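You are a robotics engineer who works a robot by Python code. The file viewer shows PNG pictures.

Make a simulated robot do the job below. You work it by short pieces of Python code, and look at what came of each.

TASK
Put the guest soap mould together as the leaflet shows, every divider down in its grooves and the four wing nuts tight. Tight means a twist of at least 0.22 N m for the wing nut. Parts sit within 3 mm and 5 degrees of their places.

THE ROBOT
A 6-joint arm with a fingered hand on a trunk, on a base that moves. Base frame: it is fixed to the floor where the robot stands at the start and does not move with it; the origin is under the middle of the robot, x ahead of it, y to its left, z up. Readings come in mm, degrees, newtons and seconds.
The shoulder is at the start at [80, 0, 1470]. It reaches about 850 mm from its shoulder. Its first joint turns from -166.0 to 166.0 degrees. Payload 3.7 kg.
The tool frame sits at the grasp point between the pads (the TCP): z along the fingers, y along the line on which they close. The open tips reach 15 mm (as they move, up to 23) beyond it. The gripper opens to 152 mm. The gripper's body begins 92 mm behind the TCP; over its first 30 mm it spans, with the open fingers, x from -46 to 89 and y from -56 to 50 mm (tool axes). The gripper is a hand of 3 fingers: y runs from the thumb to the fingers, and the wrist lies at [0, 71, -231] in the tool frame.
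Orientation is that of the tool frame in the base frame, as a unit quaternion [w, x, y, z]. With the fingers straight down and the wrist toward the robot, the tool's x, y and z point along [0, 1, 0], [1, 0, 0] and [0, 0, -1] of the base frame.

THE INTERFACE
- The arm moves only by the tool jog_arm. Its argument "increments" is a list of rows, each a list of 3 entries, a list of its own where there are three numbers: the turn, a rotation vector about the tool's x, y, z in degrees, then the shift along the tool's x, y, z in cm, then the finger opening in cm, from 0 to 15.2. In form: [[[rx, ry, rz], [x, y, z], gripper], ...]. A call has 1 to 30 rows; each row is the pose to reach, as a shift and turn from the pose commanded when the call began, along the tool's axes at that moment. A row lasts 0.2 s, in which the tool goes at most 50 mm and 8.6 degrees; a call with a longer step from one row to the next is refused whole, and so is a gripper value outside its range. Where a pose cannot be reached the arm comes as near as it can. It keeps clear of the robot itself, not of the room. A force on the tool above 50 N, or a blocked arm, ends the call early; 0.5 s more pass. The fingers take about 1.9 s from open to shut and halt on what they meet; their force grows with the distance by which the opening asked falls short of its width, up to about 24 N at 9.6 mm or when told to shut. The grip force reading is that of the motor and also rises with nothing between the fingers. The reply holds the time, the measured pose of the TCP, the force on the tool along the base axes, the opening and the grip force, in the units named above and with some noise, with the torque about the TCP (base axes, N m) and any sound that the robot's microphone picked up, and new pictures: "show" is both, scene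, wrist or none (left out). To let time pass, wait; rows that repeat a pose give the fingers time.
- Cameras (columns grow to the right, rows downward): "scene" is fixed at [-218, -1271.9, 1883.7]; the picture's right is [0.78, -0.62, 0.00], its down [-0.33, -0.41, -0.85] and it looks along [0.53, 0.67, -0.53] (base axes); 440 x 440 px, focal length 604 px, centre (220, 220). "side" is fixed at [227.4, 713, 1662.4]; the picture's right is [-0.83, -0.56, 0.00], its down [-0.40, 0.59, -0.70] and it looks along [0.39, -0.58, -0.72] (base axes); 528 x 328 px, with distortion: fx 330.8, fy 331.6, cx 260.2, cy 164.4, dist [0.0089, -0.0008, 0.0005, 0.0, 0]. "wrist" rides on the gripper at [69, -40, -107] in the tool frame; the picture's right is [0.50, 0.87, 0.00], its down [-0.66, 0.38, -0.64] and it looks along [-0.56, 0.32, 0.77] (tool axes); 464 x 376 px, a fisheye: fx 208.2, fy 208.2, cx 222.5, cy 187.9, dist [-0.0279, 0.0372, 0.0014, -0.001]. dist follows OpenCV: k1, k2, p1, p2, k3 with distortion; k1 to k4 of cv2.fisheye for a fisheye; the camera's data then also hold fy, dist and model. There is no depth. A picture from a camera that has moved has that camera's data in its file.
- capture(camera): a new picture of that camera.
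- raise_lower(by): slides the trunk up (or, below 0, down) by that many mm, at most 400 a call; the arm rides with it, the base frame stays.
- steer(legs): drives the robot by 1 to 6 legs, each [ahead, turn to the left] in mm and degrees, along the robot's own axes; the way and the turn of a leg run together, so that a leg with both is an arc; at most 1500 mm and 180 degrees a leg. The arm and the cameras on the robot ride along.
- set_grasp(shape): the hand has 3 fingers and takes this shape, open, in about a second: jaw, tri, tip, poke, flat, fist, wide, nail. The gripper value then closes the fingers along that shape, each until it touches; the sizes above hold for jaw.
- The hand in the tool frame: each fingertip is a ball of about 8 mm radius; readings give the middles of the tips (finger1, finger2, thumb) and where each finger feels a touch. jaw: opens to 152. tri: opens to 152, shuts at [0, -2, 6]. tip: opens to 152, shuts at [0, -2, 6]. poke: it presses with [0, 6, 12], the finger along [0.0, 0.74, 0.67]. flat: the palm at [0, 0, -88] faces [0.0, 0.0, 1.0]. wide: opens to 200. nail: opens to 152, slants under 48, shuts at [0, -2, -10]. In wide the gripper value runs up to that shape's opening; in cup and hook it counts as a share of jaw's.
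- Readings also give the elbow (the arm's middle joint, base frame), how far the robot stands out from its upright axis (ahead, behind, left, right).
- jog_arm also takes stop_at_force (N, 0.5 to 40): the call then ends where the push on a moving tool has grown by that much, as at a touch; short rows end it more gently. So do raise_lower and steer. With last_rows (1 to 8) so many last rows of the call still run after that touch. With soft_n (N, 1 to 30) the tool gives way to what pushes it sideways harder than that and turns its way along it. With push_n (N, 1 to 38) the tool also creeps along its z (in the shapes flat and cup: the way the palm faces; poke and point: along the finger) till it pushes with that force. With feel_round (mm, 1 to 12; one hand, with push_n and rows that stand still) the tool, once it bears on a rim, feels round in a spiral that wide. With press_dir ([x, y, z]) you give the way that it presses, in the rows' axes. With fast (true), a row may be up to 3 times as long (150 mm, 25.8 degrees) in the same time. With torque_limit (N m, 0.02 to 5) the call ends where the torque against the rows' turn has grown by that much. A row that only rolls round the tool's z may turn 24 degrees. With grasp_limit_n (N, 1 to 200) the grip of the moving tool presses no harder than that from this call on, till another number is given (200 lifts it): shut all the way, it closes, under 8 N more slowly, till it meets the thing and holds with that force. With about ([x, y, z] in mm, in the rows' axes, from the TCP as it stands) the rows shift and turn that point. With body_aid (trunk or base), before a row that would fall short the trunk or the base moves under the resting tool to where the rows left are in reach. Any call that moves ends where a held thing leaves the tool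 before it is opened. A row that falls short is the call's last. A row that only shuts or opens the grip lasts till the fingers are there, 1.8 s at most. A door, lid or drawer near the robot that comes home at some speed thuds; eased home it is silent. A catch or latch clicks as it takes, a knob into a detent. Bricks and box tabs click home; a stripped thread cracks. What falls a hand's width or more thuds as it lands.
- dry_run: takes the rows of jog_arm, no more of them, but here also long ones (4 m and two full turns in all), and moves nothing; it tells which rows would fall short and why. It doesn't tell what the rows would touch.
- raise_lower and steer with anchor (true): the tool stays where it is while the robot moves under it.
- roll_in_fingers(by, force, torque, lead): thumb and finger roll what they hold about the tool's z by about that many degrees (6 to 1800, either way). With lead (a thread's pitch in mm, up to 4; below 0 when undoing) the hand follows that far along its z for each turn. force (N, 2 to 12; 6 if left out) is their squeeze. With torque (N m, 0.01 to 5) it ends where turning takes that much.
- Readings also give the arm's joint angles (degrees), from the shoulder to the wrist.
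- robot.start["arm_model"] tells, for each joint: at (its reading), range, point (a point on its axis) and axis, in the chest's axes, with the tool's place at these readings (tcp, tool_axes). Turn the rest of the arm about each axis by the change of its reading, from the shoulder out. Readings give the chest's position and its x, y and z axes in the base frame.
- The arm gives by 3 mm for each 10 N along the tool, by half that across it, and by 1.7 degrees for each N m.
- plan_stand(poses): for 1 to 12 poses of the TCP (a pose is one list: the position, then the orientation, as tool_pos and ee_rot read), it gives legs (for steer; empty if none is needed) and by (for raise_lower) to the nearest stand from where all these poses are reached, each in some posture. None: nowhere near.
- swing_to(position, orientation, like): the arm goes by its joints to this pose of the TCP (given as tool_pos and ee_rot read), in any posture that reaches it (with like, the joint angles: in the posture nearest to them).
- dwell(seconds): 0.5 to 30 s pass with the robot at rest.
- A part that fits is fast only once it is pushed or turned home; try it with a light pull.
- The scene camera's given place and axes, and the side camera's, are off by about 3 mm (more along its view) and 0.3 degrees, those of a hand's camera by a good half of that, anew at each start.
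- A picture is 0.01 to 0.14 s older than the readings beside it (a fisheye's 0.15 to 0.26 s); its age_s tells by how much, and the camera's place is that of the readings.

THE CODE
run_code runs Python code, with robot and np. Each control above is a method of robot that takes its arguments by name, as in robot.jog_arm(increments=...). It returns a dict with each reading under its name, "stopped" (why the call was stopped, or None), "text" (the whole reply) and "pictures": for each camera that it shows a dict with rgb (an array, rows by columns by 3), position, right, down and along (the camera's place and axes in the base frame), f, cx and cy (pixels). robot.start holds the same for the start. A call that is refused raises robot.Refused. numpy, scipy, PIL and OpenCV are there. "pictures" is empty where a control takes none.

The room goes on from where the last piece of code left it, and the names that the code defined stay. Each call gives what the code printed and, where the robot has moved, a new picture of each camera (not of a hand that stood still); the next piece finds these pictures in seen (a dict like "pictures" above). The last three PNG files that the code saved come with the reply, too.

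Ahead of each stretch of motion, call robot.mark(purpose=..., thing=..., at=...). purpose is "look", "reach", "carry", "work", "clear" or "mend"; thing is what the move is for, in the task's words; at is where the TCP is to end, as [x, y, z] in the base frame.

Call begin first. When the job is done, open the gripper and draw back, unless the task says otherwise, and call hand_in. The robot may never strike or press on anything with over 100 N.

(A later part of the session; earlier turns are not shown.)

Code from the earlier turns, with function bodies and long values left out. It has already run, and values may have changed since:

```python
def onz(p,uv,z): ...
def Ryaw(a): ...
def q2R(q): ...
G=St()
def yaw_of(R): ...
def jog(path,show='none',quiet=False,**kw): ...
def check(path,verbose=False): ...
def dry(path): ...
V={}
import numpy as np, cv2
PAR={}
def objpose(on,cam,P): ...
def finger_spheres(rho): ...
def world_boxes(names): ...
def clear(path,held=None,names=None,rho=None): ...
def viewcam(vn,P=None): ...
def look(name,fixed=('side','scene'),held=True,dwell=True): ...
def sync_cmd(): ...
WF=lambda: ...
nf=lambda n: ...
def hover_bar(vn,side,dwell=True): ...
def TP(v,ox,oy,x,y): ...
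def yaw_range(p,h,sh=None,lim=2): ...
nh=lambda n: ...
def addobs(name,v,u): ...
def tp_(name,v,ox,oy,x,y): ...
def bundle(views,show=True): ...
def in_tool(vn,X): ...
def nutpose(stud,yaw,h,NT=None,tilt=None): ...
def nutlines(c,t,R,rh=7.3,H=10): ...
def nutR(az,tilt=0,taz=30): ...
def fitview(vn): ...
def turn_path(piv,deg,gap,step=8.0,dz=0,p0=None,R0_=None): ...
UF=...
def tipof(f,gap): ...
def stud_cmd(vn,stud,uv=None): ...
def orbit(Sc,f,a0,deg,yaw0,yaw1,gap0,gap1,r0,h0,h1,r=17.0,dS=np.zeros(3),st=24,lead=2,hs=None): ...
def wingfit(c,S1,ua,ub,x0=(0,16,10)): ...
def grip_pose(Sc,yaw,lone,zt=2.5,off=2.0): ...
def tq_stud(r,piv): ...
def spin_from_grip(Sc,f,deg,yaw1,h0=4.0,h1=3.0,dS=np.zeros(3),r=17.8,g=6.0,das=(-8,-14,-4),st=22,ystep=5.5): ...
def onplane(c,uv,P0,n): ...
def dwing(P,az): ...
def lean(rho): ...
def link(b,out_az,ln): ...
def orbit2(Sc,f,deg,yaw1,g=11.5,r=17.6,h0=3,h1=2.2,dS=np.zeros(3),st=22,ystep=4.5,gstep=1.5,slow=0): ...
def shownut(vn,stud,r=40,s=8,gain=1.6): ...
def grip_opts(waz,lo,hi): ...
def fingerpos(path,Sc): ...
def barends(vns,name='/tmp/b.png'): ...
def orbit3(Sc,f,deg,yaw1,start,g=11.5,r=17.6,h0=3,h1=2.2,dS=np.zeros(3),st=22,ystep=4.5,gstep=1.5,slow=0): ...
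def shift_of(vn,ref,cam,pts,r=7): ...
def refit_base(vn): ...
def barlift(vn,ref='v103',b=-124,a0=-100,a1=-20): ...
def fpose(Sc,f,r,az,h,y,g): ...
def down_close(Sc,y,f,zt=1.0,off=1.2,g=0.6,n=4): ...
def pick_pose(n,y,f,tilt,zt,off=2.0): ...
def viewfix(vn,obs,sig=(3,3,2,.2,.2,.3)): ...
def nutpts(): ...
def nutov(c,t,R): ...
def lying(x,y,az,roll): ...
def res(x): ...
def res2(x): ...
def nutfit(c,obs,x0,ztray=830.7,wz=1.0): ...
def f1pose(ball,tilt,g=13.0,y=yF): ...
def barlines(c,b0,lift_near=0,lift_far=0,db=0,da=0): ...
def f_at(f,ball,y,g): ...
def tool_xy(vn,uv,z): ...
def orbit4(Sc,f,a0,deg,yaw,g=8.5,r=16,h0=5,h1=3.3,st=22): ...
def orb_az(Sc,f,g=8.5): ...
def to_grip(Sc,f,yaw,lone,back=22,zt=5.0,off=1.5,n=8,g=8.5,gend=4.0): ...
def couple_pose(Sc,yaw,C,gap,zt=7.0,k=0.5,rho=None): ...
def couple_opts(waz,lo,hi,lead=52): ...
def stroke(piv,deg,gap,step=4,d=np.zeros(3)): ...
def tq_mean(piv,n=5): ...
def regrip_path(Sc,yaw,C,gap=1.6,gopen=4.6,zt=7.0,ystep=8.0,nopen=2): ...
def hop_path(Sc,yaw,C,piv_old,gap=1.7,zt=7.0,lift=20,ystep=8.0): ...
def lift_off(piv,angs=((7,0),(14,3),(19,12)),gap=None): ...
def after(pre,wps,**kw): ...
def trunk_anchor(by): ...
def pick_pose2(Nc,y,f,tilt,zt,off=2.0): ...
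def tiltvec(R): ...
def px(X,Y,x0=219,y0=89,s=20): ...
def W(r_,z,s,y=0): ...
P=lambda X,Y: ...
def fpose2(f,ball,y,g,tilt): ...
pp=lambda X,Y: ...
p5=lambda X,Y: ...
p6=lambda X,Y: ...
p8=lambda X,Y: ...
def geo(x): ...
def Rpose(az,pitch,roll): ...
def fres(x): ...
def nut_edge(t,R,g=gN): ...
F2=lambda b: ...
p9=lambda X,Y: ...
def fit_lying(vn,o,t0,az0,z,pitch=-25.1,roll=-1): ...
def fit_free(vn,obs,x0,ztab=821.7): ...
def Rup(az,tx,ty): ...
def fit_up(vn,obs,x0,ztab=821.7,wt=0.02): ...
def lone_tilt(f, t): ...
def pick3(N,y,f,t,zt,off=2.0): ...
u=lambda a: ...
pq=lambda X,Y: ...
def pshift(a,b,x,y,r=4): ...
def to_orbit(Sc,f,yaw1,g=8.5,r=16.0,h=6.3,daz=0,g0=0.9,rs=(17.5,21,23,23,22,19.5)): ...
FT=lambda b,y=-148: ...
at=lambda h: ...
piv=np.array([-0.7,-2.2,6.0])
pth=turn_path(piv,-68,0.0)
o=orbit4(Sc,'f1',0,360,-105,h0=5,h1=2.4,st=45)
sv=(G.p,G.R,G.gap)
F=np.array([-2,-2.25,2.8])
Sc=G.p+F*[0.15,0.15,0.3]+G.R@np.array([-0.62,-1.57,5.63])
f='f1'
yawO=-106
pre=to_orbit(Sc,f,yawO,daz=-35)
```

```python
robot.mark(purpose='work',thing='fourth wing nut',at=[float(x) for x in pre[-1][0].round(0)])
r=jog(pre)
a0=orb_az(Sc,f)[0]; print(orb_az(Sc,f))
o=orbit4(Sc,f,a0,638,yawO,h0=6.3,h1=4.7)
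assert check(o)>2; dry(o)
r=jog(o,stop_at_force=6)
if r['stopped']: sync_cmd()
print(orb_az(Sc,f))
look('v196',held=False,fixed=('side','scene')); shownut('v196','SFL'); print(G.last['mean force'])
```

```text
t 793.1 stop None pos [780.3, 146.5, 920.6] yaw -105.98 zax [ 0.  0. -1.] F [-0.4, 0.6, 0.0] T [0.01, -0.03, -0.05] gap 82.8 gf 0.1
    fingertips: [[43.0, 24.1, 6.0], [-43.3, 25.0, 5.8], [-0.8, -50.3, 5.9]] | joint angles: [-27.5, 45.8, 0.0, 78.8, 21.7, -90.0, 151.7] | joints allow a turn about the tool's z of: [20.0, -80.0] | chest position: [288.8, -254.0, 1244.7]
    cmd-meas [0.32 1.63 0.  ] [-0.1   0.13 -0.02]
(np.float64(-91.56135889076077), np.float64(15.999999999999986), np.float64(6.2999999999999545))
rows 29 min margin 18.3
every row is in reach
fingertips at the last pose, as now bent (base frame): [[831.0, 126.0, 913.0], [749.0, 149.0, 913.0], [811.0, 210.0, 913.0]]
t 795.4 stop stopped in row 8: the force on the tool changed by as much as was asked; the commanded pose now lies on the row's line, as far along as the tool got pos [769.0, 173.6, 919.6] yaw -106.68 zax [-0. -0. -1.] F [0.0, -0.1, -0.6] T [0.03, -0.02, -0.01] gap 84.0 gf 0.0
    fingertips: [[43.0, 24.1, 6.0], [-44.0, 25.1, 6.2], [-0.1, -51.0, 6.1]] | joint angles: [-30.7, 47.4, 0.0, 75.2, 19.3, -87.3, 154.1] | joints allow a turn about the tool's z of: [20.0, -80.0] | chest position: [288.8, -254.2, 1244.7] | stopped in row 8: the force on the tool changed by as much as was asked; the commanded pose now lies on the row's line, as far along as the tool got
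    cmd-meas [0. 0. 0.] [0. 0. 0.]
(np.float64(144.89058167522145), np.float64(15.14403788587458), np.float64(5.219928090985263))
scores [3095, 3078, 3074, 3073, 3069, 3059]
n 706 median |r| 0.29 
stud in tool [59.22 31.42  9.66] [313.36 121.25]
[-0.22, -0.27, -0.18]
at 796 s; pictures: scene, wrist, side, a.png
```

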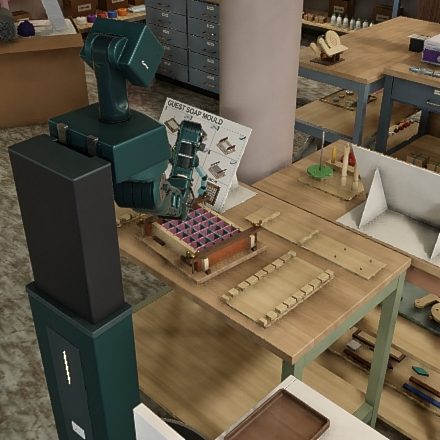

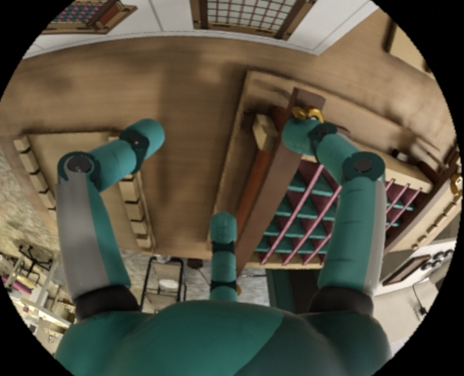

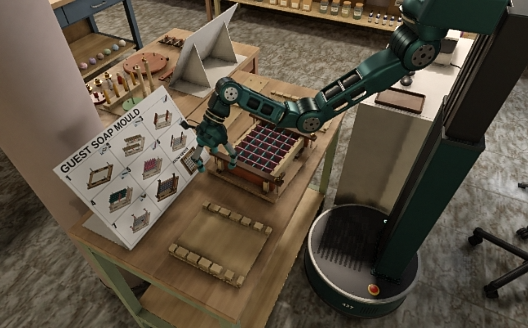

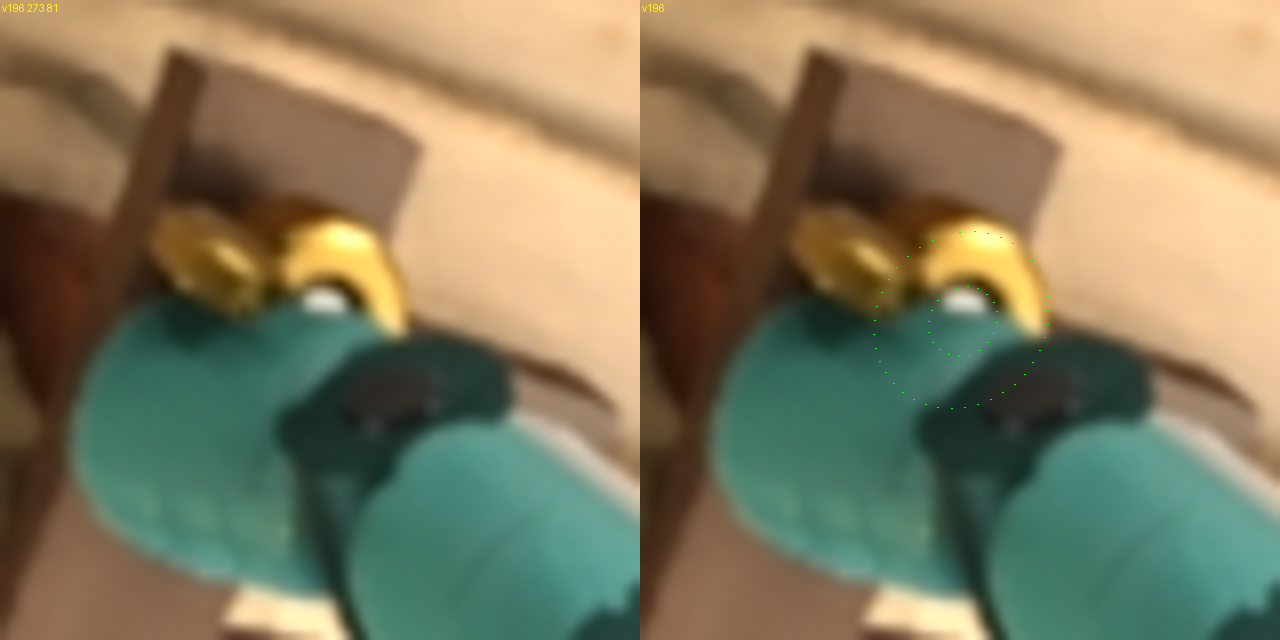

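```python
print(len(G.log), type(G.log[-1]))
def ent(e):
    r=e if isinstance(e,dict) else e[-1]
    return r
try:
    for e in G.log[-330:]:
        r=ent(e)
        if r.get('stopped') or abs(r['wrist_force'][2])>1.8 or np.hypot(*r['wrist_force'][:2])>1.8:
            print(r['time_s'],r['tool_pos'],'yaw %.0f'%yaw_of(q2R(r['ee_rot'])),r['wrist_force'],r['ft_torque'],r['finger_gap'],(r['stopped'] or '')[:30])
except Exception as ex:
    print(ex, G.log[-1])
print(stud_cmd('v196','SFL'),Sc)
```

```text
.1, -114.6, 908.9] yaw -33 [0.9, 4.1, 2.6] [0.01, 0.01, -0.03] 11.8 
453.5 [819.4, -46.2, 915.2] yaw -121 [0.6, 1.5, 1.0] [-0.02, -0.02, 0.11] 107.8 stopped in row 9: the force on
455.5 [811.0, -43.8, 918.6] yaw -121 [0.4, 0.1, -0.1] [-0.04, 0.0, 0.03] 109.4 stopped in row 4: the force on
456.0 [811.0, -43.8, 918.3] yaw -121 [1.9, -0.1, 0.8] [-0.04, 0.0, 0.1] 109.0 
459.9 [825.8, -119.8, 909.6] yaw -94 [-1.5, 1.1, 1.8] [-0.04, 0.03, -0.03] 24.7 stopped in row 4: the force on
461.4 [825.6, -120.0, 911.1] yaw -94 [-4.8, 1.9, 5.2] [0.03, 0.0, -0.03] 18.5 
463.7 [825.9, -120.8, 911.5] yaw -38 [-3.5, 1.2, 1.2] [0.07, -0.01, -0.01] 20.1 
464.2 [825.8, -120.8, 911.4] yaw -38 [-4.5, 1.3, 1.3] [0.05, -0.01, -0.02] 20.8 
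478.9 [1030.1, -357.7, 844.4] yaw -180 [-0.8, 0.7, 0.4] [0.0, 0.0, 0.0] 27.5 stopped in row 6: the force on
481.2 [1031.1, -356.2, 846.3] yaw -180 [0.3, 0.9, 7.5] [0.04, -0.08, 0.04] 15.6 
481.7 [1031.1, -356.2, 846.3] yaw -180 [0.8, 1.7, 6.7] [0.04, -0.07, 0.01] 15.8 
484.1 [1031.5, -358.7, 844.7] yaw -180 [1.4, 0.4, 2.7] [-0.02, -0.08, -0.02] 27.1 
484.6 [1031.6, -358.7, 845.0] yaw -180 [2.3, -0.1, 4.4] [0.01, -0.05, -0.01] 26.8 
490.9 [998.3, -359.9, 841.9] yaw -179 [-0.5, 0.1, 1.5] [-0.01, 0.0, -0.01] 14.6 stopped in row 7: the force on
497.5 [978.0, -356.2, 859.0] yaw -179 [0.9, 0.2, 1.8] [-0.01, -0.05, 0.02] 34.9 stopped in row 8: the force on
498.0 [978.1, -356.2, 859.2] yaw -179 [0.6, 0.6, 2.1] [0.01, -0.06, 0.01] 34.3 
512.3 [1018.9, -281.5, 854.3] yaw -165 [0.5, -1.1, 3.0] [-0.18, 0.01, -0.01] 131.1 
512.8 [1018.7, -281.5, 854.3] yaw -165 [0.0, -1.1, 2.7] [-0.21, 0.07, 0.01] 131.1 
524.9 [998.8, -348.5, 844.3] yaw -145 [0.3, -0.3, -0.7] [-0.02, 0.0, -0.04] 24.8 stopped in row 6: the force on
527.7 [998.5, -348.6, 843.9] yaw -145 [0.0, 0.0, 4.0] [-0.01, 0.08, 0.03] 9.0 
528.2 [998.5, -348.6, 843.9] yaw -145 [-0.8, 0.7, 3.7] [0.0, 0.07, 0.0] 8.8 
543.6 [580.3, -126.1, 916.9] yaw -66 [0.0, -1.1, 0.5] [-0.05, 0.02, 0.01] 7.5 stopped in row 13: the force o
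547.2 [583.0, -130.8, 916.8] yaw -136 [0.8, -4.0, 3.2] [-0.08, 0.04, 0.03] 8.0 
547.7 [583.0, -130.8, 916.8] yaw -136 [1.0, -3.6, 3.9] [-0.05, 0.04, -0.01] 8.0 
551.8 [577.6, -113.7, 908.1] yaw -122 [-1.0, -2.1, 0.7] [-0.01, 0.01, -0.05] 50.4 
557.5 [577.0, -130.7, 913.2] yaw -68 [-1.7, 1.6, -0.2] [0.02, -0.02, -0.01] 6.9 
560.2 [579.7, -129.4, 912.0] yaw -132 [-1.9, 3.5, 1.6] [0.02, -0.01, 0.04] 7.0 
560.8 [579.6, -129.4, 911.9] yaw -132 [-2.2, 3.0, 1.0] [-0.04, 0.02, 0.0] 7.5 
569.2 [637.4, -147.4, 919.0] yaw -118 [1.9, -0.1, 1.1] [0.0, 0.04, 0.0] 84.4 
569.7 [637.1, -147.6, 919.2] yaw -118 [2.6, -0.5, 0.8] [0.01, 0.11, 0.02] 85.5 
577.1 [648.9, -122.9, 917.8] yaw -118 [-0.6, 2.1, -0.2] [0.0, 0.02, -0.12] 81.2 
581.6 [627.4, -114.5, 915.1] yaw -118 [-4.9, -1.8, -0.8] [-0.02, 0.02, 0.07] 86.6 
582.1 [627.3, -114.5, 914.8] yaw -118 [-5.4, -1.8, -1.6] [-0.04, -0.04, 0.04] 85.3 
588.0 [577.7, -129.3, 911.0] yaw -74 [-3.7, 1.8, 4.1] [0.0, 0.01, -0.11] 22.6 
588.6 [577.7, -129.3, 910.7] yaw -74 [-3.0, 1.8, 3.0] [-0.03, -0.03, -0.02] 23.1 
590.2 [577.8, -128.9, 910.5] yaw -74 [-2.2, 1.3, 4.6] [-0.03, -0.03, -0.08] 23.0 
598.8 [577.5, -128.8, 911.0] yaw -132 [-3.9, 2.4, 1.5] [-0.04, 0.1, 0.14] 10.3 
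599.3 [577.4, -128.8, 910.9] yaw -132 [-3.9, 1.2, 1.4] [-0.1, 0.08, 0.13] 10.8 
606.0 [588.3, -130.5, 914.3] yaw -62 [-1.3, -1.4, 0.3] [0.0, -0.01, 0.03] 16.8 
606.5 [588.5, -130.2, 914.6] yaw -62 [-1.1, -0.2, 2.0] [-0.01, 0.01, 0.03] 15.3 
608.6 [586.4, -136.7, 915.2] yaw -94 [0.1, -1.1, 3.0] [0.02, 0.04, 0.13] 15.7 
609.1 [586.5, -136.6, 915.2] yaw -94 [0.1, -1.2, 2.7] [0.01, 0.04, 0.15] 15.7 
610.8 [584.1, -138.8, 916.0] yaw -114 [-1.0, -3.7, 2.9] [0.05, 0.04, 0.17] 15.5 
611.3 [584.1, -138.8, 916.0] yaw -114 [0.1, -5.2, 3.1] [0.03, 0.02, 0.18] 15.5 
613.4 [580.5, -141.2, 914.0] yaw -139 [-2.7, -4.8, 3.4] [0.06, 0.0, 0.3] 15.6 
613.9 [580.5, -141.2, 914.0] yaw -139 [-1.5, -5.2, 2.1] [0.07, 0.01, 0.26] 15.6 
614.4 [580.5, -141.2, 914.0] yaw -139 [-1.8, -4.3, 3.1] [0.02, -0.02, 0.27] 15.6 
614.9 [580.5, -141.2, 914.0] yaw -139 [-2.1, -5.0, 2.9] [0.01, -0.02, 0.27] 15.6 
615.4 [580.5, -141.2, 914.0] yaw -139 [-2.2, -4.0, 3.4] [0.06, -0.02, 0.28] 15.6 
615.9 [580.5, -141.2, 914.0] yaw -139 [-1.7, -4.4, 3.1] [0.08, -0.01, 0.26] 15.6 
616.4 [580.5, -141.2, 914.0] yaw -139 [-1.1, -4.1, 2.3] [0.05, 0.02, 0.27] 15.6 
622.8 [577.0, -124.5, 915.2] yaw -55 [1.2, -0.7, 2.5] [0.01, -0.02, 0.05] 19.8 
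626.7 [584.3, -123.6, 915.8] yaw -97 [4.0, -3.2, 2.8] [-0.05, 0.06, 0.33] 19.8 
627.2 [584.3, -123.6, 915.8] yaw -97 [4.9, -4.0, 2.3] [-0.1, 0.09, 0.37] 19.8 
627.7 [584.3, -123.6, 915.8] yaw -97 [4.5, -3.3, 1.9] [-0.07, 0.1, 0.37] 19.8 
628.2 [584.3, -123.6, 915.8] yaw -97 [5.3, -3.0, 2.1] [-0.06, 0.09, 0.35] 19.8 
636.5 [827.3, -128.2, 922.7] yaw -45 [0.5, 0.5, 0.2] [0.03, -0.01, 0.04] 16.4 stopped in row 8: the force on
640.5 [818.9, -120.2, 916.9] yaw -107 [-3.1, -1.0, -0.3] [-0.02, 0.0, 0.05] 15.5 
641.0 [819.0, -120.5, 916.5] yaw -107 [-1.9, -1.2, -1.5] [-0.02, -0.03, 0.12] 17.4 
641.5 [819.1, -120.7, 916.6] yaw -107 [-1.7, -2.6, -0.6] [0.0, -0.01, 0.06] 16.6 
643.7 [821.4, -115.5, 914.9] yaw -153 [1.9, 2.4, 2.1] [0.0, -0.03, 0.23] 17.0 
644.2 [821.4, -115.5, 914.8] yaw -153 [1.5, 1.4, 2.8] [-0.01, -0.07, 0.23] 17.0 
644.7 [821.4, -115.6, 914.9] yaw -153 [2.1, 1.8, 1.9] [-0.05, -0.04, 0.21] 16.5 
653.5 [830.4, -128.3, 917.0] yaw -128 [0.5, -3.3, 0.9] [0.02, 0.0, 0.32] 16.8 
654.0 [830.3, -128.3, 916.9] yaw -128 [0.9, -2.3, 0.4] [0.0, 0.01, 0.3] 17.5 
654.5 [830.4, -128.3, 917.0] yaw -128 [0.9, -3.1, 0.5] [0.04, -0.01, 0.3] 17.4 
655.0 [830.2, -128.2, 917.2] yaw -128 [0.2, -2.5, 0.2] [0.0, 0.02, 0.3] 16.6 
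656.0 [829.6, -128.4, 915.9] yaw -135 [1.1, -3.4, -0.4] [0.04, 0.0, 0.32] 17.4 
656.5 [829.5, -128.4, 915.9] yaw -135 [0.0, -3.0, 0.1] [0.06, 0.04, 0.3] 17.4 
657.0 [829.6, -128.3, 916.0] yaw -135 [0.8, -2.5, 1.1] [0.03, 0.02, 0.3] 16.8 
671.0 [1037.1, -397.9, 846.2] yaw -157 [0.5, 0.1, 2.8] [0.03, 0.04, 0.01] 25.1 stopped in row 6: the force on
671.5 [1037.4, -398.1, 846.0] yaw -157 [-0.2, 0.7, 2.1] [0.05, 0.02, -0.04] 25.7 
673.4 [1039.0, -397.4, 843.6] yaw -157 [-1.3, 1.0, 4.0] [-0.03, 0.03, -0.01] 14.3 
673.9 [1039.1, -397.4, 843.6] yaw -157 [-1.2, 1.9, 4.3] [-0.04, 0.03, -0.01] 14.3 
682.0 [857.6, 1.5, 972.6] yaw -78 [-0.1, 0.3, -0.3] [0.03, -0.01, -0.01] 2.2 stopped in row 16: the held th
695.1 [949.4, 0.9, 856.5] yaw -112 [0.1, 0.4, 0.4] [-0.02, 0.07, -0.02] 144.6 stopped in row 6: the force on
697.7 [945.7, 9.3, 855.3] yaw -112 [0.0, -1.3, 2.6] [-0.07, 0.22, 0.07] 144.2 
698.2 [945.6, 9.5, 855.3] yaw -112 [-0.5, -0.2, 2.1] [0.0, 0.21, 0.08] 144.2 
713.1 [880.6, -13.0, 836.5] yaw -118 [0.4, 0.6, 1.3] [-0.02, -0.04, 0.0] 25.5 stopped in row 8: the force on
713.6 [880.6, -12.9, 836.8] yaw -118 [-0.6, 0.4, 2.5] [-0.07, -0.01, -0.01] 24.8 
715.8 [880.8, -13.2, 836.5] yaw -118 [0.4, -1.5, 6.0] [-0.09, -0.05, 0.04] 8.1 
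730.6 [567.5, 119.3, 914.5] yaw -106 [0.0, -1.6, 3.3] [-0.03, -0.03, 0.01] 6.6 
731.1 [567.5, 119.3, 914.4] yaw -106 [0.6, -0.7, 3.7] [-0.01, -0.03, -0.01] 6.6 
739.4 [510.0, 150.7, 917.9] yaw -92 [-1.2, -3.1, 1.6] [-0.03, -0.04, -0.21] 82.2 
739.9 [509.7, 151.9, 918.0] yaw -92 [-3.3, -1.3, 1.8] [-0.04, -0.06, -0.15] 83.3 
748.6 [514.7, 153.6, 917.4] yaw -92 [-1.7, -1.8, 1.1] [-0.04, -0.02, -0.21] 82.1 
749.1 [513.5, 156.1, 917.1] yaw -92 [-3.4, 0.1, 0.7] [-0.02, 0.0, -0.13] 83.5 
769.9 [997.0, -288.8, 844.9] yaw -144 [0.1, 0.2, -0.1] [0.01, -0.02, 0.01] 26.8 stopped in row 6: the force on
772.9 [998.5, -288.3, 844.1] yaw -144 [1.4, 0.9, 4.5] [0.06, -0.12, 0.0] 10.6 
783.9 [818.7, 129.0, 922.8] yaw -46 [-0.3, 0.4, 0.5] [0.06, 0.02, -0.01] 11.4 stopped in row 8: the force on
790.6 [817.6, 124.9, 914.9] yaw -114 [-2.1, -2.3, 2.4] [0.0, 0.0, 0.07] 10.3 
791.2 [817.7, 124.9, 914.9] yaw -114 [-1.8, -2.2, 3.0] [-0.02, 0.04, -0.01] 10.3 
795.4 [769.0, 173.6, 919.6] yaw -107 [0.0, -0.1, -0.6] [0.03, -0.02, -0.01] 84.0 stopped in row 8: the force on
[816.84 126.18 909.89] [817.28 126.62 908.3 ]
at 796 s; pictures: none, as the robot has not moved
```

```python
for b in world_boxes([]): print(b[0],b[1].round(0),b[3].round(0),b[4].round(0))
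def dist_to(name,p,R,g):
    S=finger_spheres([8+5*g]*3); X=S[:,:3]@R.T+p
    for nm,t,Rb,lo,hi in world_boxes([]):
        if nm==name:
            Y=(X-t)@Rb; d=np.linalg.norm(np.maximum(0,np.maximum(lo-Y,Y-hi)),axis=1)-S[:,3]; i=d.argmin(); return round(d[i],1),S[i].round(0)
for p,R,g in o[:17]: print(dist_to('leaflet',p,R,g))
a=V['v195i']['rgb'].astype(float); b=V['v196i']['rgb'].astype(float)
from PIL import Image
im=np.hstack([V['v195i']['rgb'][70:260,40:300],V['v196i']['rgb'][70:260,40:300]])
Image.fromarray(im).resize((im.shape[1]*3,im.shape[0]*3),Image.LANCZOS).save('/tmp/b.png')
c=viewcam('v196'); S1=objpose('SFL',None,PAR)[0]
for z in (4,7,10):
    w=onz(c,np.array([273+185/8,81+240/8]),S1[2]+z)[0]-S1; print(z,w,np.degrees(np.arctan2(w[1],w[0])),np.hypot(*w[:2]))
```

```text
stud [698.  -0. 841.] [-128. -128.    0.] [-120. -120.   70.]
stud [698.  -0. 841.] [-128.  120.    0.] [-120.  128.   70.]
stud [698.  -0. 841.] [ 120. -128.    0.] [ 128. -120.   70.]
stud [698.  -0. 841.] [120. 120.   0.] [128. 128.  70.]
leaflet [867.  99. 823.] [-3.  0.  0.] [  6. 422. 300.]
table [508.   9. 823.] [   0. -550.  -30.] [580. 550.   0.]
tray [1398.  171.  823.] [   0. -480.    0.] [92.  0.  8.]
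rib [1398.  171.  823.] [  0. -74.   0.] [ 92. -62.  17.]
stand [1345.  240.  823.] [0. 0. 0.] [250.   6.  40.]
stand2 [1345.  240.  823.] [25.  0.  0.] [250.   6. 260.]
(np.float64(80.9), array([  72.,  -42., -115.,   24.]))
(np.float64(84.8), array([  72.,  -42., -115.,   24.]))
(np.float64(87.1), array([  72.,  -42., -115.,   24.]))
(np.float64(87.4), array([  72.,  -42., -115.,   24.]))
(np.float64(85.8), array([  72.,  -42., -115.,   24.]))
(np.float64(82.4), array([  72.,  -42., -115.,   24.]))
(np.float64(77.7), array([  72.,  -42., -115.,   24.]))
(np.float64(72.4), array([  72.,  -42., -115.,   24.]))
(np.float64(67.3), array([  72.,  -42., -115.,   24.]))
(np.float64(63.1), array([  72.,  -42., -115.,   24.]))
(np.float64(60.4), array([  72.,  -42., -115.,   24.]))
(np.float64(59.6), array([  72.,  -42., -115.,   24.]))
(np.float64(60.9), array([  72.,  -42., -115.,   24.]))
(np.float64(63.9), array([  72.,  -42., -115.,   24.]))
(np.float64(68.4), array([  72.,  -42., -115.,   24.]))
(np.float64(73.6), array([  72.,  -42., -115.,   24.]))
(np.float64(78.7), array([  72.,  -42., -115.,   24.]))
4 [ 3.46 15.48  4.  ] 77.41078047209581 15.857820094431066
7 [ 4.15 16.82  7.  ] 76.15129609962126 17.32760944323686
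10 [ 4.84 18.17 10.  ] 75.08919641074878 18.80446075805734
at 796 s; pictures: b.png
```

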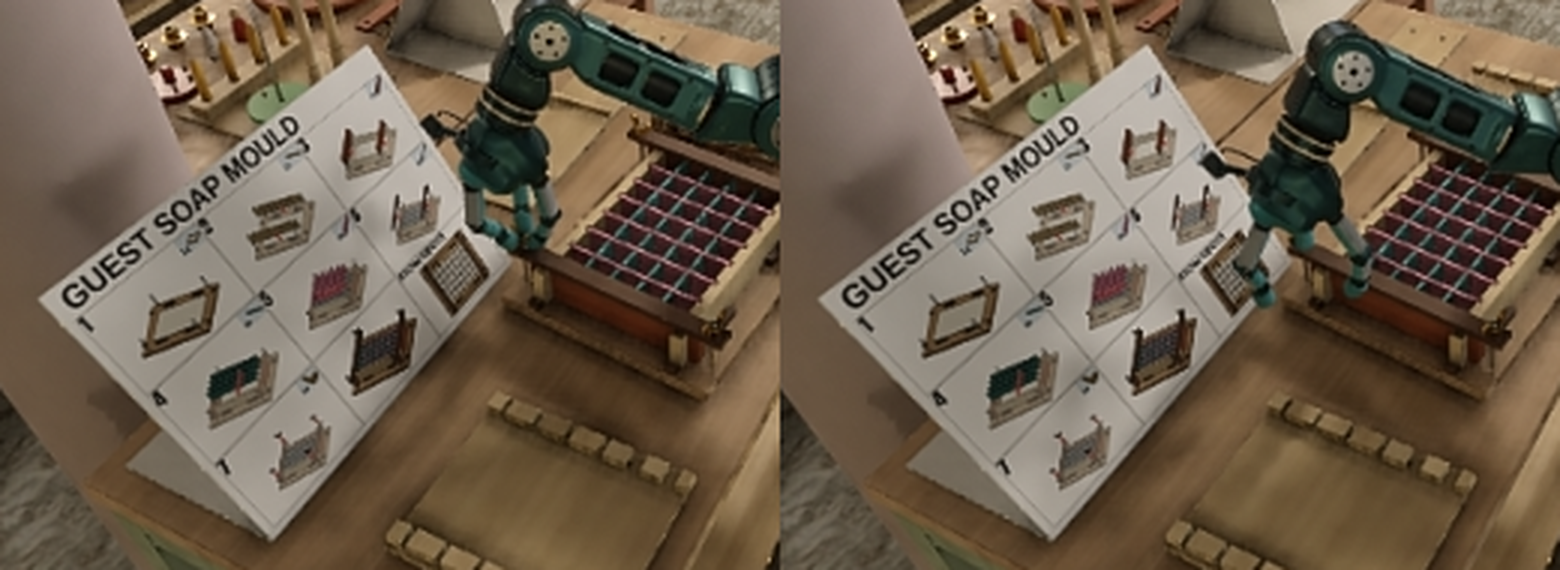

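```python
Sc=np.array([817.0,126.4,909.1])
a0,r0_,h0_=orb_az(Sc,f); print(a0,r0_,h0_)
o=orbit4(Sc,f,a0,a0-85,yawO,h0=5.8,h1=6.0,st=10)
assert check(o)>2
r=jog(o,stop_at_force=5)
if r['stopped']: sync_cmd()
print(orb_az(Sc,f))
look('v197',held=False,fixed=()); shownut('v197','SFL'); print(G.last['mean force'],G.last['ft_torque'],G.last.get('touch'),G.last['fingertips'])
```

```text
143.60404861025924 15.045793072066646 4.420399712873973
rows 6 min margin 18.6
t 797.6 stop None pos [779.5, 180.6, 922.2] yaw -106.10 zax [ 0. -0. -1.] F [-3.3, -0.5, 0.8] T [-0.03, -0.02, -0.15] gap 83.9 gf 0.0
    fingertips: [[42.1, 23.1, 5.6], [-44.0, 25.1, 6.2], [-0.1, -51.0, 6.1]] | touch: [[53.7, 27.7, 2.2], -, -] | joint angles: [-30.4, 50.0, 0.0, 70.3, 19.9, -85.2, 152.6] | joints allow a turn about the tool's z of: [20.0, -60.0] | chest position: [288.8, -253.5, 1244.3]
    cmd-meas [ 2.67 -0.75 -1.1 ] [0.15 0.21 0.1 ]
(np.float64(85.0000000000002), np.float64(15.999999999999963), np.float64(6.0))
scores [2688, 2681, 2681, 2681, 2680, 2680]
n 654 median |r| 0.32 
stud in tool [50.62 42.32 13.6 ] [314.3  137.16]
[-3.1, 0.14, 1.66] [-0.06, -0.06, -0.14] [[53.9, 28.0, 2.6], None, None] [[43.4, 25.3, 4.9], [-44.0, 25.1, 6.2], [-0.1, -51.0, 6.1]]
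at 798 s; pictures: scene, wrist, side, a.png
```

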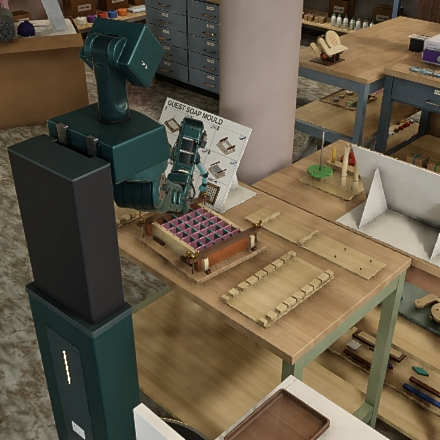

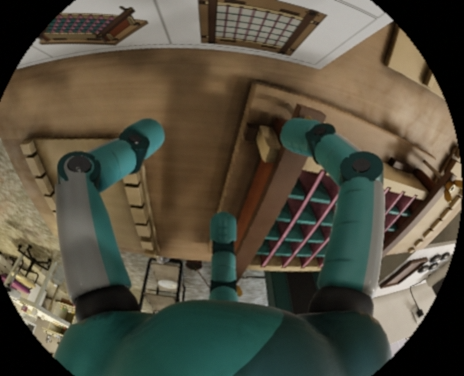

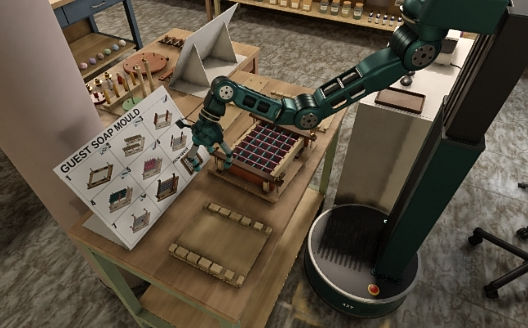

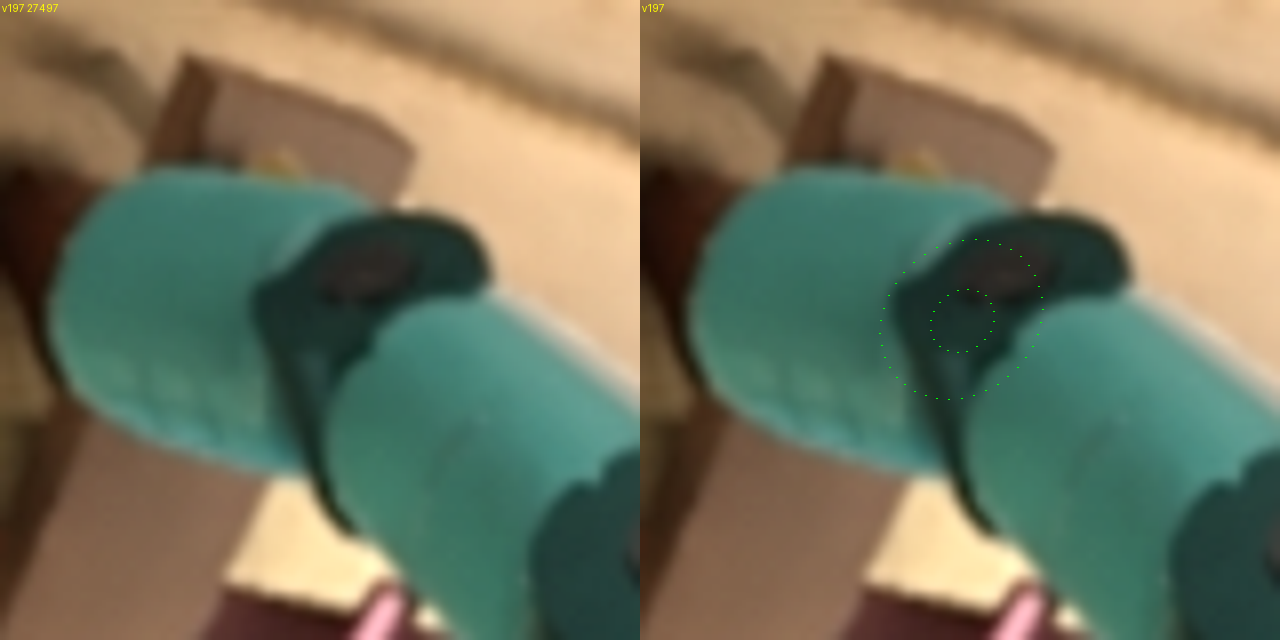

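```python
robot.mark(purpose='work',thing='fourth wing nut',at=[float(x) for x in G.p.round(0)])
tot=165; hh=6.0
for k in range(2):
    a0=orb_az(Sc,f)[0]
    o=orbit4(Sc,f,a0,550,yawO,h0=hh,h1=hh-1.5)
    assert check(o)>2
    r=jog(o,stop_at_force=5.5)
    if r['stopped']:
        sync_cmd(); print(orb_az(Sc,f)); break
    tot+=550; hh-=1.5
print(tot,hh,orb_az(Sc,f))
look('v198',held=False,fixed=('side','scene')); shownut('v198','SFL'); print(G.last['mean force'],G.last['ft_torque'],G.last.get('touch'))
```

```text
rows 25 min margin 18.3
t 804.9 stop None pos [778.1, 148.5, 918.2] yaw -105.74 zax [ 0. -0. -1.] F [2.6, -0.5, 0.8] T [0.01, -0.03, 0.11] gap 86.4 gf 0.0
    fingertips: [[45.9, 26.7, 6.4], [-44.0, 25.1, 6.2], [-0.1, -51.0, 6.1]] | touch: [[40.1, 25.6, 5.7], -, -] | joint angles: [-27.8, 45.5, 0.0, 79.1, 21.5, -90.0, 151.7] | joints allow a turn about the tool's z of: [20.0, -80.0] | chest position: [289.3, -253.1, 1243.8]
    cmd-meas [-1.46 -0.05  1.4 ] [ 0.02  0.11 -0.26]
rows 25 min margin 18.2
t 811.5 stop None pos [785.1, 179.7, 917.7] yaw -106.10 zax [-0. -0. -1.] F [-4.0, -0.1, 2.0] T [-0.08, -0.11, -0.15] gap 83.1 gf 0.0
    fingertips: [[41.3, 24.1, 6.3], [-44.0, 25.1, 6.2], [-0.1, -51.0, 6.1]] | touch: [[52.7, 29.3, 1.2], -, -] | joint angles: [-29.9, 50.0, 0.0, 69.0, 20.3, -84.3, 151.8] | joints allow a turn about the tool's z of: [20.0, -60.0] | chest position: [288.1, -254.2, 1243.6]
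    cmd-meas [ 2.44 -1.29  0.4 ] [ 0.11 -0.02  0.1 ]
1265 3.0 (np.float64(65.00000000000027), np.float64(15.999999999999982), np.float64(3.0))
scores [2787, 2773, 2768, 2767, 2766, 2765]
n 650 median |r| 0.33 
stud in tool [45.9  41.8   8.85] [311.88 145.22]
[-3.23, 0.94, 1.36] [-0.11, -0.08, -0.14] [[54.5, 32.8, 0.3], None, None]
at 812 s; pictures: scene, wrist, side, a.png
```

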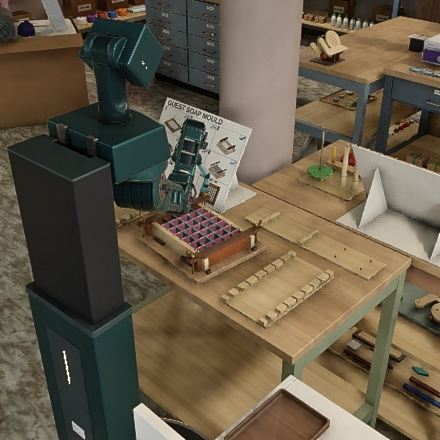

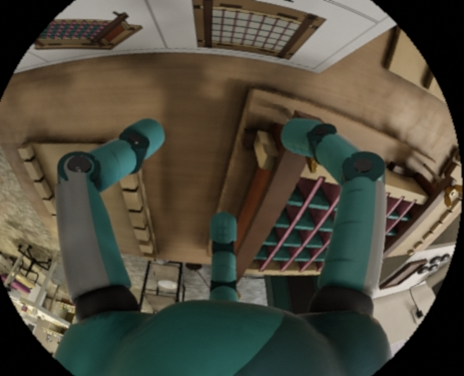

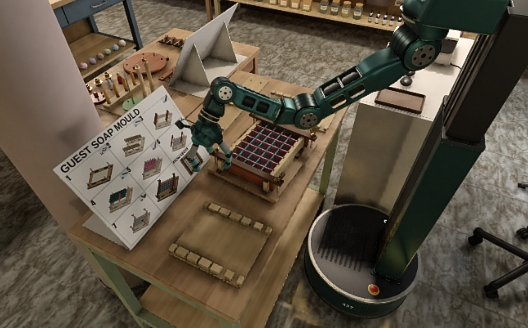

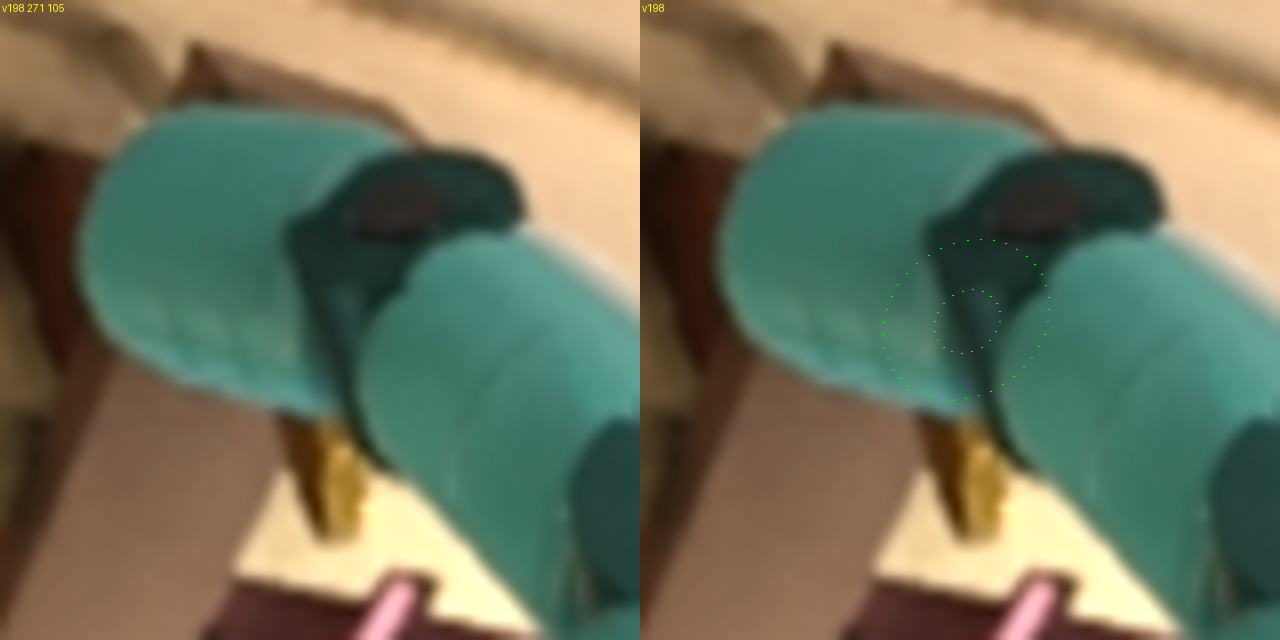

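```python
a0=orb_az(Sc,f)[0]
o=orbit4(Sc,f,a0,165,yawO,h0=hh,h1=hh-0.4,st=16)
assert check(o)>2
r=jog(o,stop_at_force=4)
if r['stopped']: sync_cmd()
print(orb_az(Sc,f))
look('v199',held=False,fixed=('side','scene')); shownut('v199','SFL'); print(G.last['mean force'],G.last['ft_torque'],G.last.get('touch'))
```

```text
rows 11 min margin 20.3
t 814.8 stop None pos [778.5, 147.4, 917.2] yaw -105.63 zax [ 0. -0. -1.] F [2.2, -0.4, -0.6] T [0.05, 0.01, 0.11] gap 85.9 gf 0.0
    fingertips: [[45.5, 26.7, 6.1], [-44.0, 25.1, 6.2], [-0.1, -51.0, 6.1]] | touch: [[39.1, 25.6, 5.8], -, -] | joint angles: [-27.6, 45.4, 0.0, 79.0, 21.7, -89.9, 151.5] | joints allow a turn about the tool's z of: [20.0, -80.0] | chest position: [289.8, -253.9, 1243.6]
    cmd-meas [-0.5   0.75  0.5 ] [ 0.02  0.11 -0.37]
(np.float64(-99.99999999999977), np.float64(16.000000000000018), np.float64(2.6000000000000227))
scores [3703, 3703, 3691, 3655, 3600, 3067]
n 855 median |r| 0.27 
stud in tool [42.52  8.94  7.48] [271.09 124.31]
[2.97, -0.46, -1.56] [0.02, 0.06, 0.1] [[39.0, 23.9, 6.1], None, None]
at 815 s; pictures: scene, wrist, side, a.png
```

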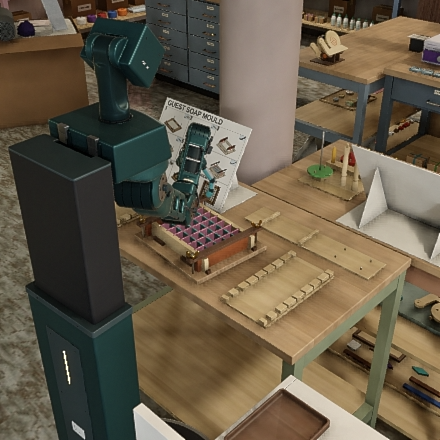

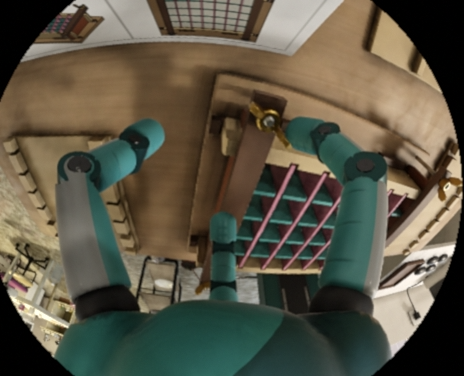

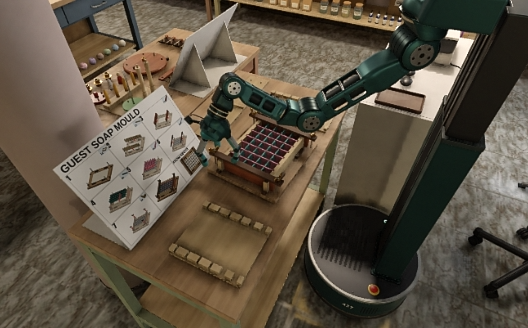

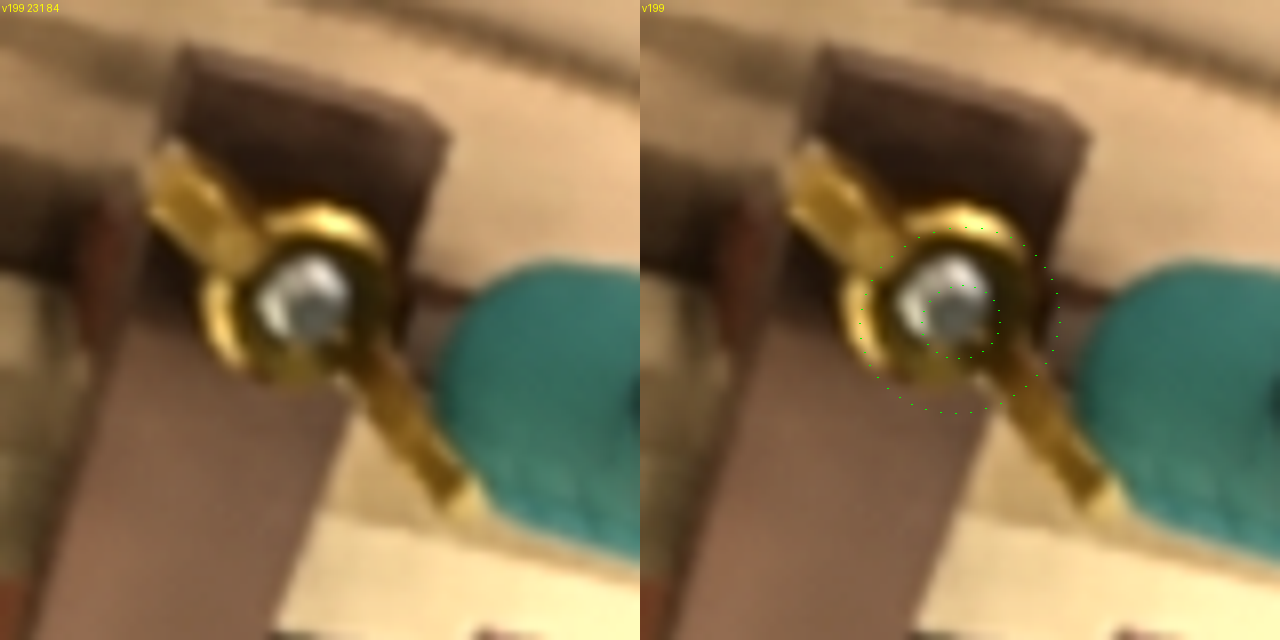

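```python
tot=1430; hh=2.6
a0=orb_az(Sc,f)[0]
o=orbit4(Sc,f,a0,180,yawO,h0=hh,h1=hh-0.2,st=15)
assert check(o)>2
r=jog(o,stop_at_force=3.8)
if r['stopped']: sync_cmd()
print(orb_az(Sc,f))
look('v200',held=False,fixed=('side','scene')); shownut('v200','SFL'); print(G.last['mean force'],G.last['ft_torque'],G.last.get('touch'))
```

```text
rows 12 min margin 18.2
t 816.9 stop stopped in row 5: the force on the tool changed by as much as was asked; the commanded pose now lies on the row's line, as far along as the tool got pos [769.4, 150.4, 915.4] yaw -105.98 zax [ 0.   -0.01 -1.  ] F [3.0, -2.7, 1.0] T [-0.01, 0.02, 0.01] gap 84.5 gf 0.0
    fingertips: [[44.7, 24.8, 6.6], [-44.0, 25.1, 6.2], [-0.1, -51.0, 6.1]] | touch: [[40.5, 19.8, 5.1], -, -] | joint angles: [-28.9, 44.6, 0.0, 80.4, 20.5, -90.2, 152.7] | joints allow a turn about the tool's z of: [20.0, -90.0] | chest position: [288.3, -253.8, 1243.5] | stopped in row 5: the force on the tool changed by as much as was asked; the commanded pose now lies on the row's line, as far along as the tool got
    cmd-meas [0. 0. 0.] [0. 0. 0.]
(np.float64(-143.5854130026211), np.float64(17.558754921665837), np.float64(2.568971208942685))
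scores [3691, 3690, 3680, 3680, 3665, 3525]
n 841 median |r| 0.25 
stud in tool [52.35 10.22  7.03] [282.6  112.89]
[3.45, -3.16, -0.35] [0.0, 0.01, 0.06] [[39.6, 20.5, 6.4], None, None]
at 817 s; pictures: scene, wrist, side, a.png
```

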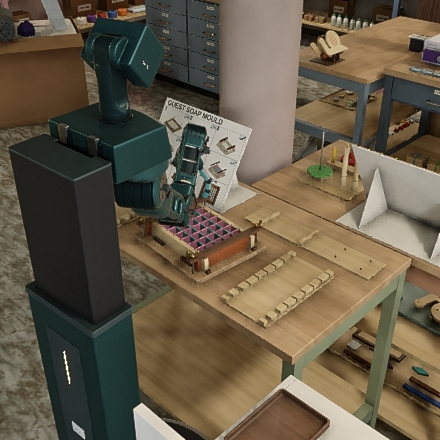

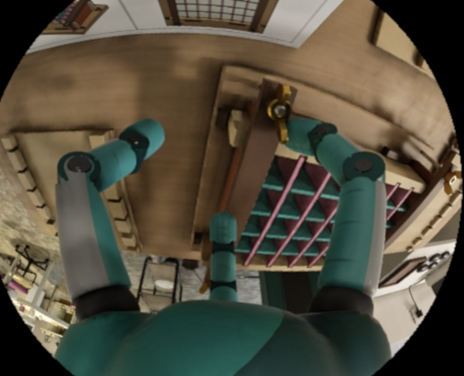

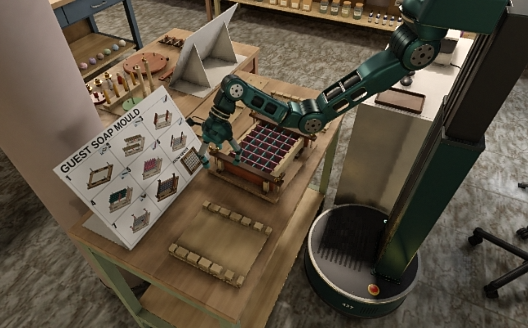

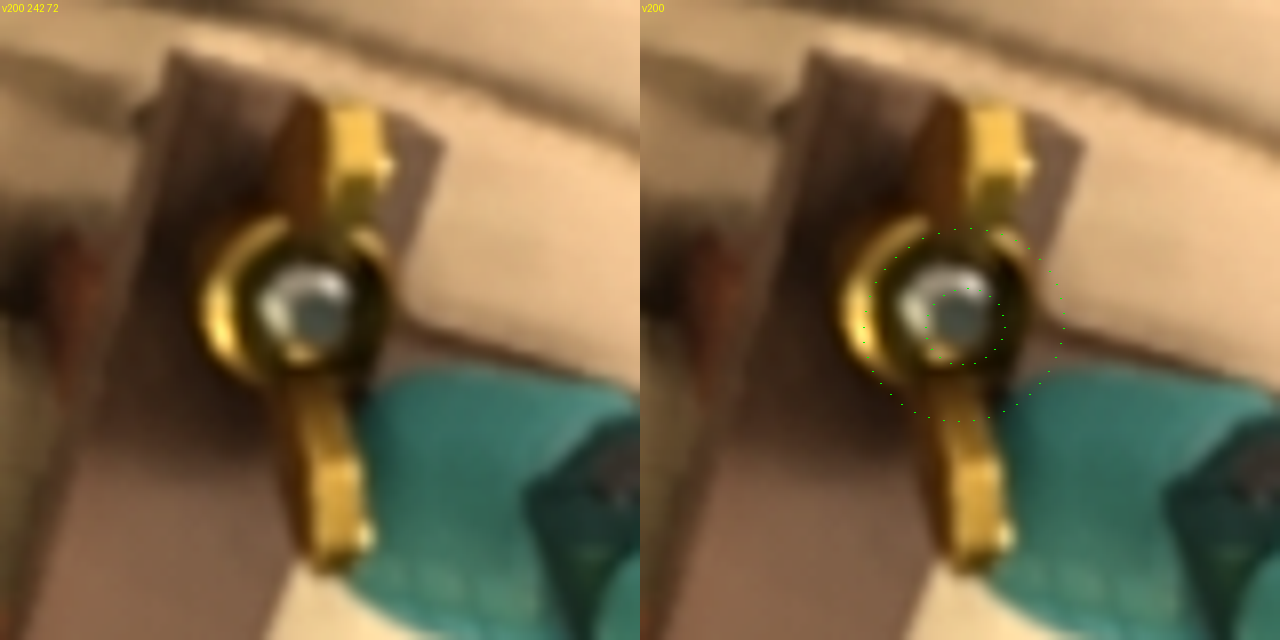

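```python
c=viewcam('v200'); o0=np.array([242,72])
S1=objpose('SFL',None,PAR)[0]
uvS=o0+np.array([315,315])/8
S1v=onz(c,uvS,S1[2])[0]; print(S1,S1v)
print(wingfit(c,S1v,o0+np.array([358,135])/8,o0+np.array([338,520])/8))
Sn=stud_cmd('v200','SFL',uvS); print('cmd',Sn,'F',G.last['mean force'])
for vn in ('v196','v197','v198','v199','v200'): print(vn,stud_cmd(vn,'SFL'))
print(yaw_range(Sc,1244),yaw_range(Sc,1220),yaw_range(Sc,1200))
```

```text
[816.12 129.13 908.14] [816.77 130.18 908.14]
(array([18.7, 14.5,  6.2]), array([-1.41,  1.07, -1.51,  1.2 ]))
cmd [814.81 130.28 910.65] F [3.45, -3.16, -0.35]
v196 [816.84 126.18 909.89]
v197 [819.16 125.21 907.5 ]
v198 [820.14 125.57 909.25]
v199 [816.41 127.83 910.22]
v200 [814.15 129.23 910.64]
(-129, -41) (-129, -39) (-129, -35)
at 817 s; pictures: none, as the robot has not moved
```

```python
Sc=np.array([817.5,127.3,909.2]); waz=18
print(couple_opts(waz,-100,-30,lead=55), G.last['elbow'])
C='f1'; yawC=-76
a0,r0_,h0_=orb_az(Sc,f)
R=Ryaw(yawO); sh=np.tan(np.radians(lean(8+5*8.5)))*4
pre=[]
for da,rr,h in((14,17.5,2.8),(24,19,8),(28,19,19)):
    a=np.radians(a0+da); pre.append((Sc+[rr*np.cos(a),rr*np.sin(a),h]-R@(tipof(f,8.5)+UF[f]*sh),R,8.5))
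pe,Re=couple_pose(Sc,yawC,C,1.7)
path=pre+after(pre,[(pre[-1][0]*0.8+pe*0.2+[0,0,14],yawO+6,7.0),(pe+[0,0,24],yawC,1.9),(pe+[0,0,19],yawC,1.7)],step=20,auto=False)
check(path); clear(path); fingerpos(path,Sc); dry(path)
```

```text
[(-77.0, 'f1')] [568.0, -66.5, 1023.9]
rows 9 min margin 16.8
5:stud/h 5:stud/h 9:stud/h 15:stud/h 18:stud/h 19:stud/h 20:stud/h 16:stud/h 11:stud/h
8.5 ['f1 r17 az-134 h3', 'f2 r97 az173 h3', 'th r80 az115 h3']
8.5 ['f1 r19 az-123 h8', 'f2 r95 az175 h8', 'th r76 az114 h8']
8.5 ['f1 r18 az-119 h19', 'f2 r93 az175 h19', 'th r75 az114 h19']
7.7 ['f1 r15 az-108 h24', 'f2 r83 az177 h24', 'th r69 az114 h24']
6.2 ['f1 r11 az-66 h28', 'f2 r63 az-177 h28', 'th r56 az114 h28']
4.7 ['f1 r15 az-32 h27', 'f2 r43 az-169 h27', 'th r42 az111 h27']
3.3 ['f1 r20 az-19 h26', 'f2 r26 az-151 h26', 'th r27 az104 h26']
2.1 ['f1 r24 az-16 h24', 'f2 r16 az-120 h24', 'th r17 az85 h24']
1.7 ['f1 r25 az-16 h20', 'f2 r14 az-106 h20', 'th r14 az74 h20']
every row is in reach
fingertips at the last pose, as now bent (base frame): [[874.0, 111.0, 929.0], [789.0, 90.0, 929.0], [813.0, 175.0, 929.0]]
at 817 s; pictures: scene, wrist, side
```

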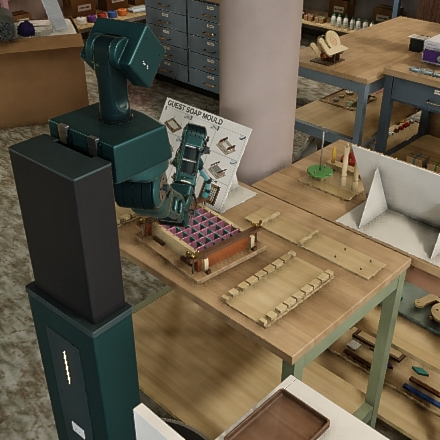

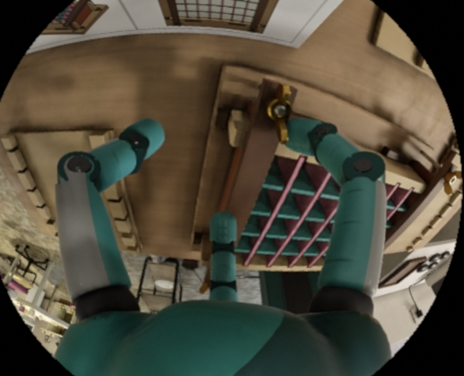

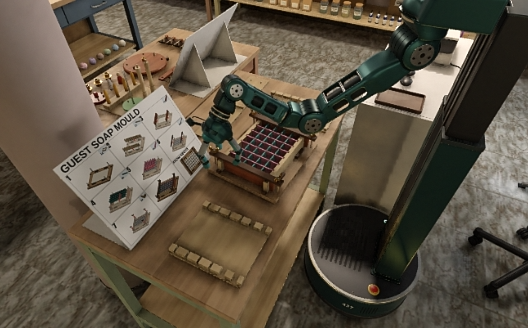

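```python
robot.mark(purpose='reach',thing='fourth wing nut',at=[float(x) for x in pe.round(0)])
r=jog(path)
look('v201',held=False,fixed=()); shownut('v201','SFL'); print(stud_cmd('v201','SFL'))
```

```text
t 819.6 stop None pos [826.8, 125.0, 935.6] yaw -75.98 zax [-0.  0. -1.] F [-0.4, 0.2, -0.3] T [0.01, 0.01, 0.02] gap 22.5 gf 1.7
    fingertips: [[15.1, 8.9, 4.7], [-15.2, 9.7, 5.6], [0.1, -16.9, 5.8]] | joint angles: [-20.3, 57.3, 0.0, 57.1, 38.2, -97.9, 118.7] | joints allow a turn about the tool's z of: [50.0, -30.0] | chest position: [289.5, -253.8, 1244.0]
    cmd-meas [-1.37  0.03 -0.4 ] [-0.11 -0.01 -0.02]
scores [3121, 3118, 3114, 3108, 3050, 3050]
n 764 median |r| 0.33 
stud in tool [-8.45 -4.37 26.39] [211.57 159.97]
[816.18 127.23 908.81]
at 820 s; pictures: scene, wrist, side, a.png
```

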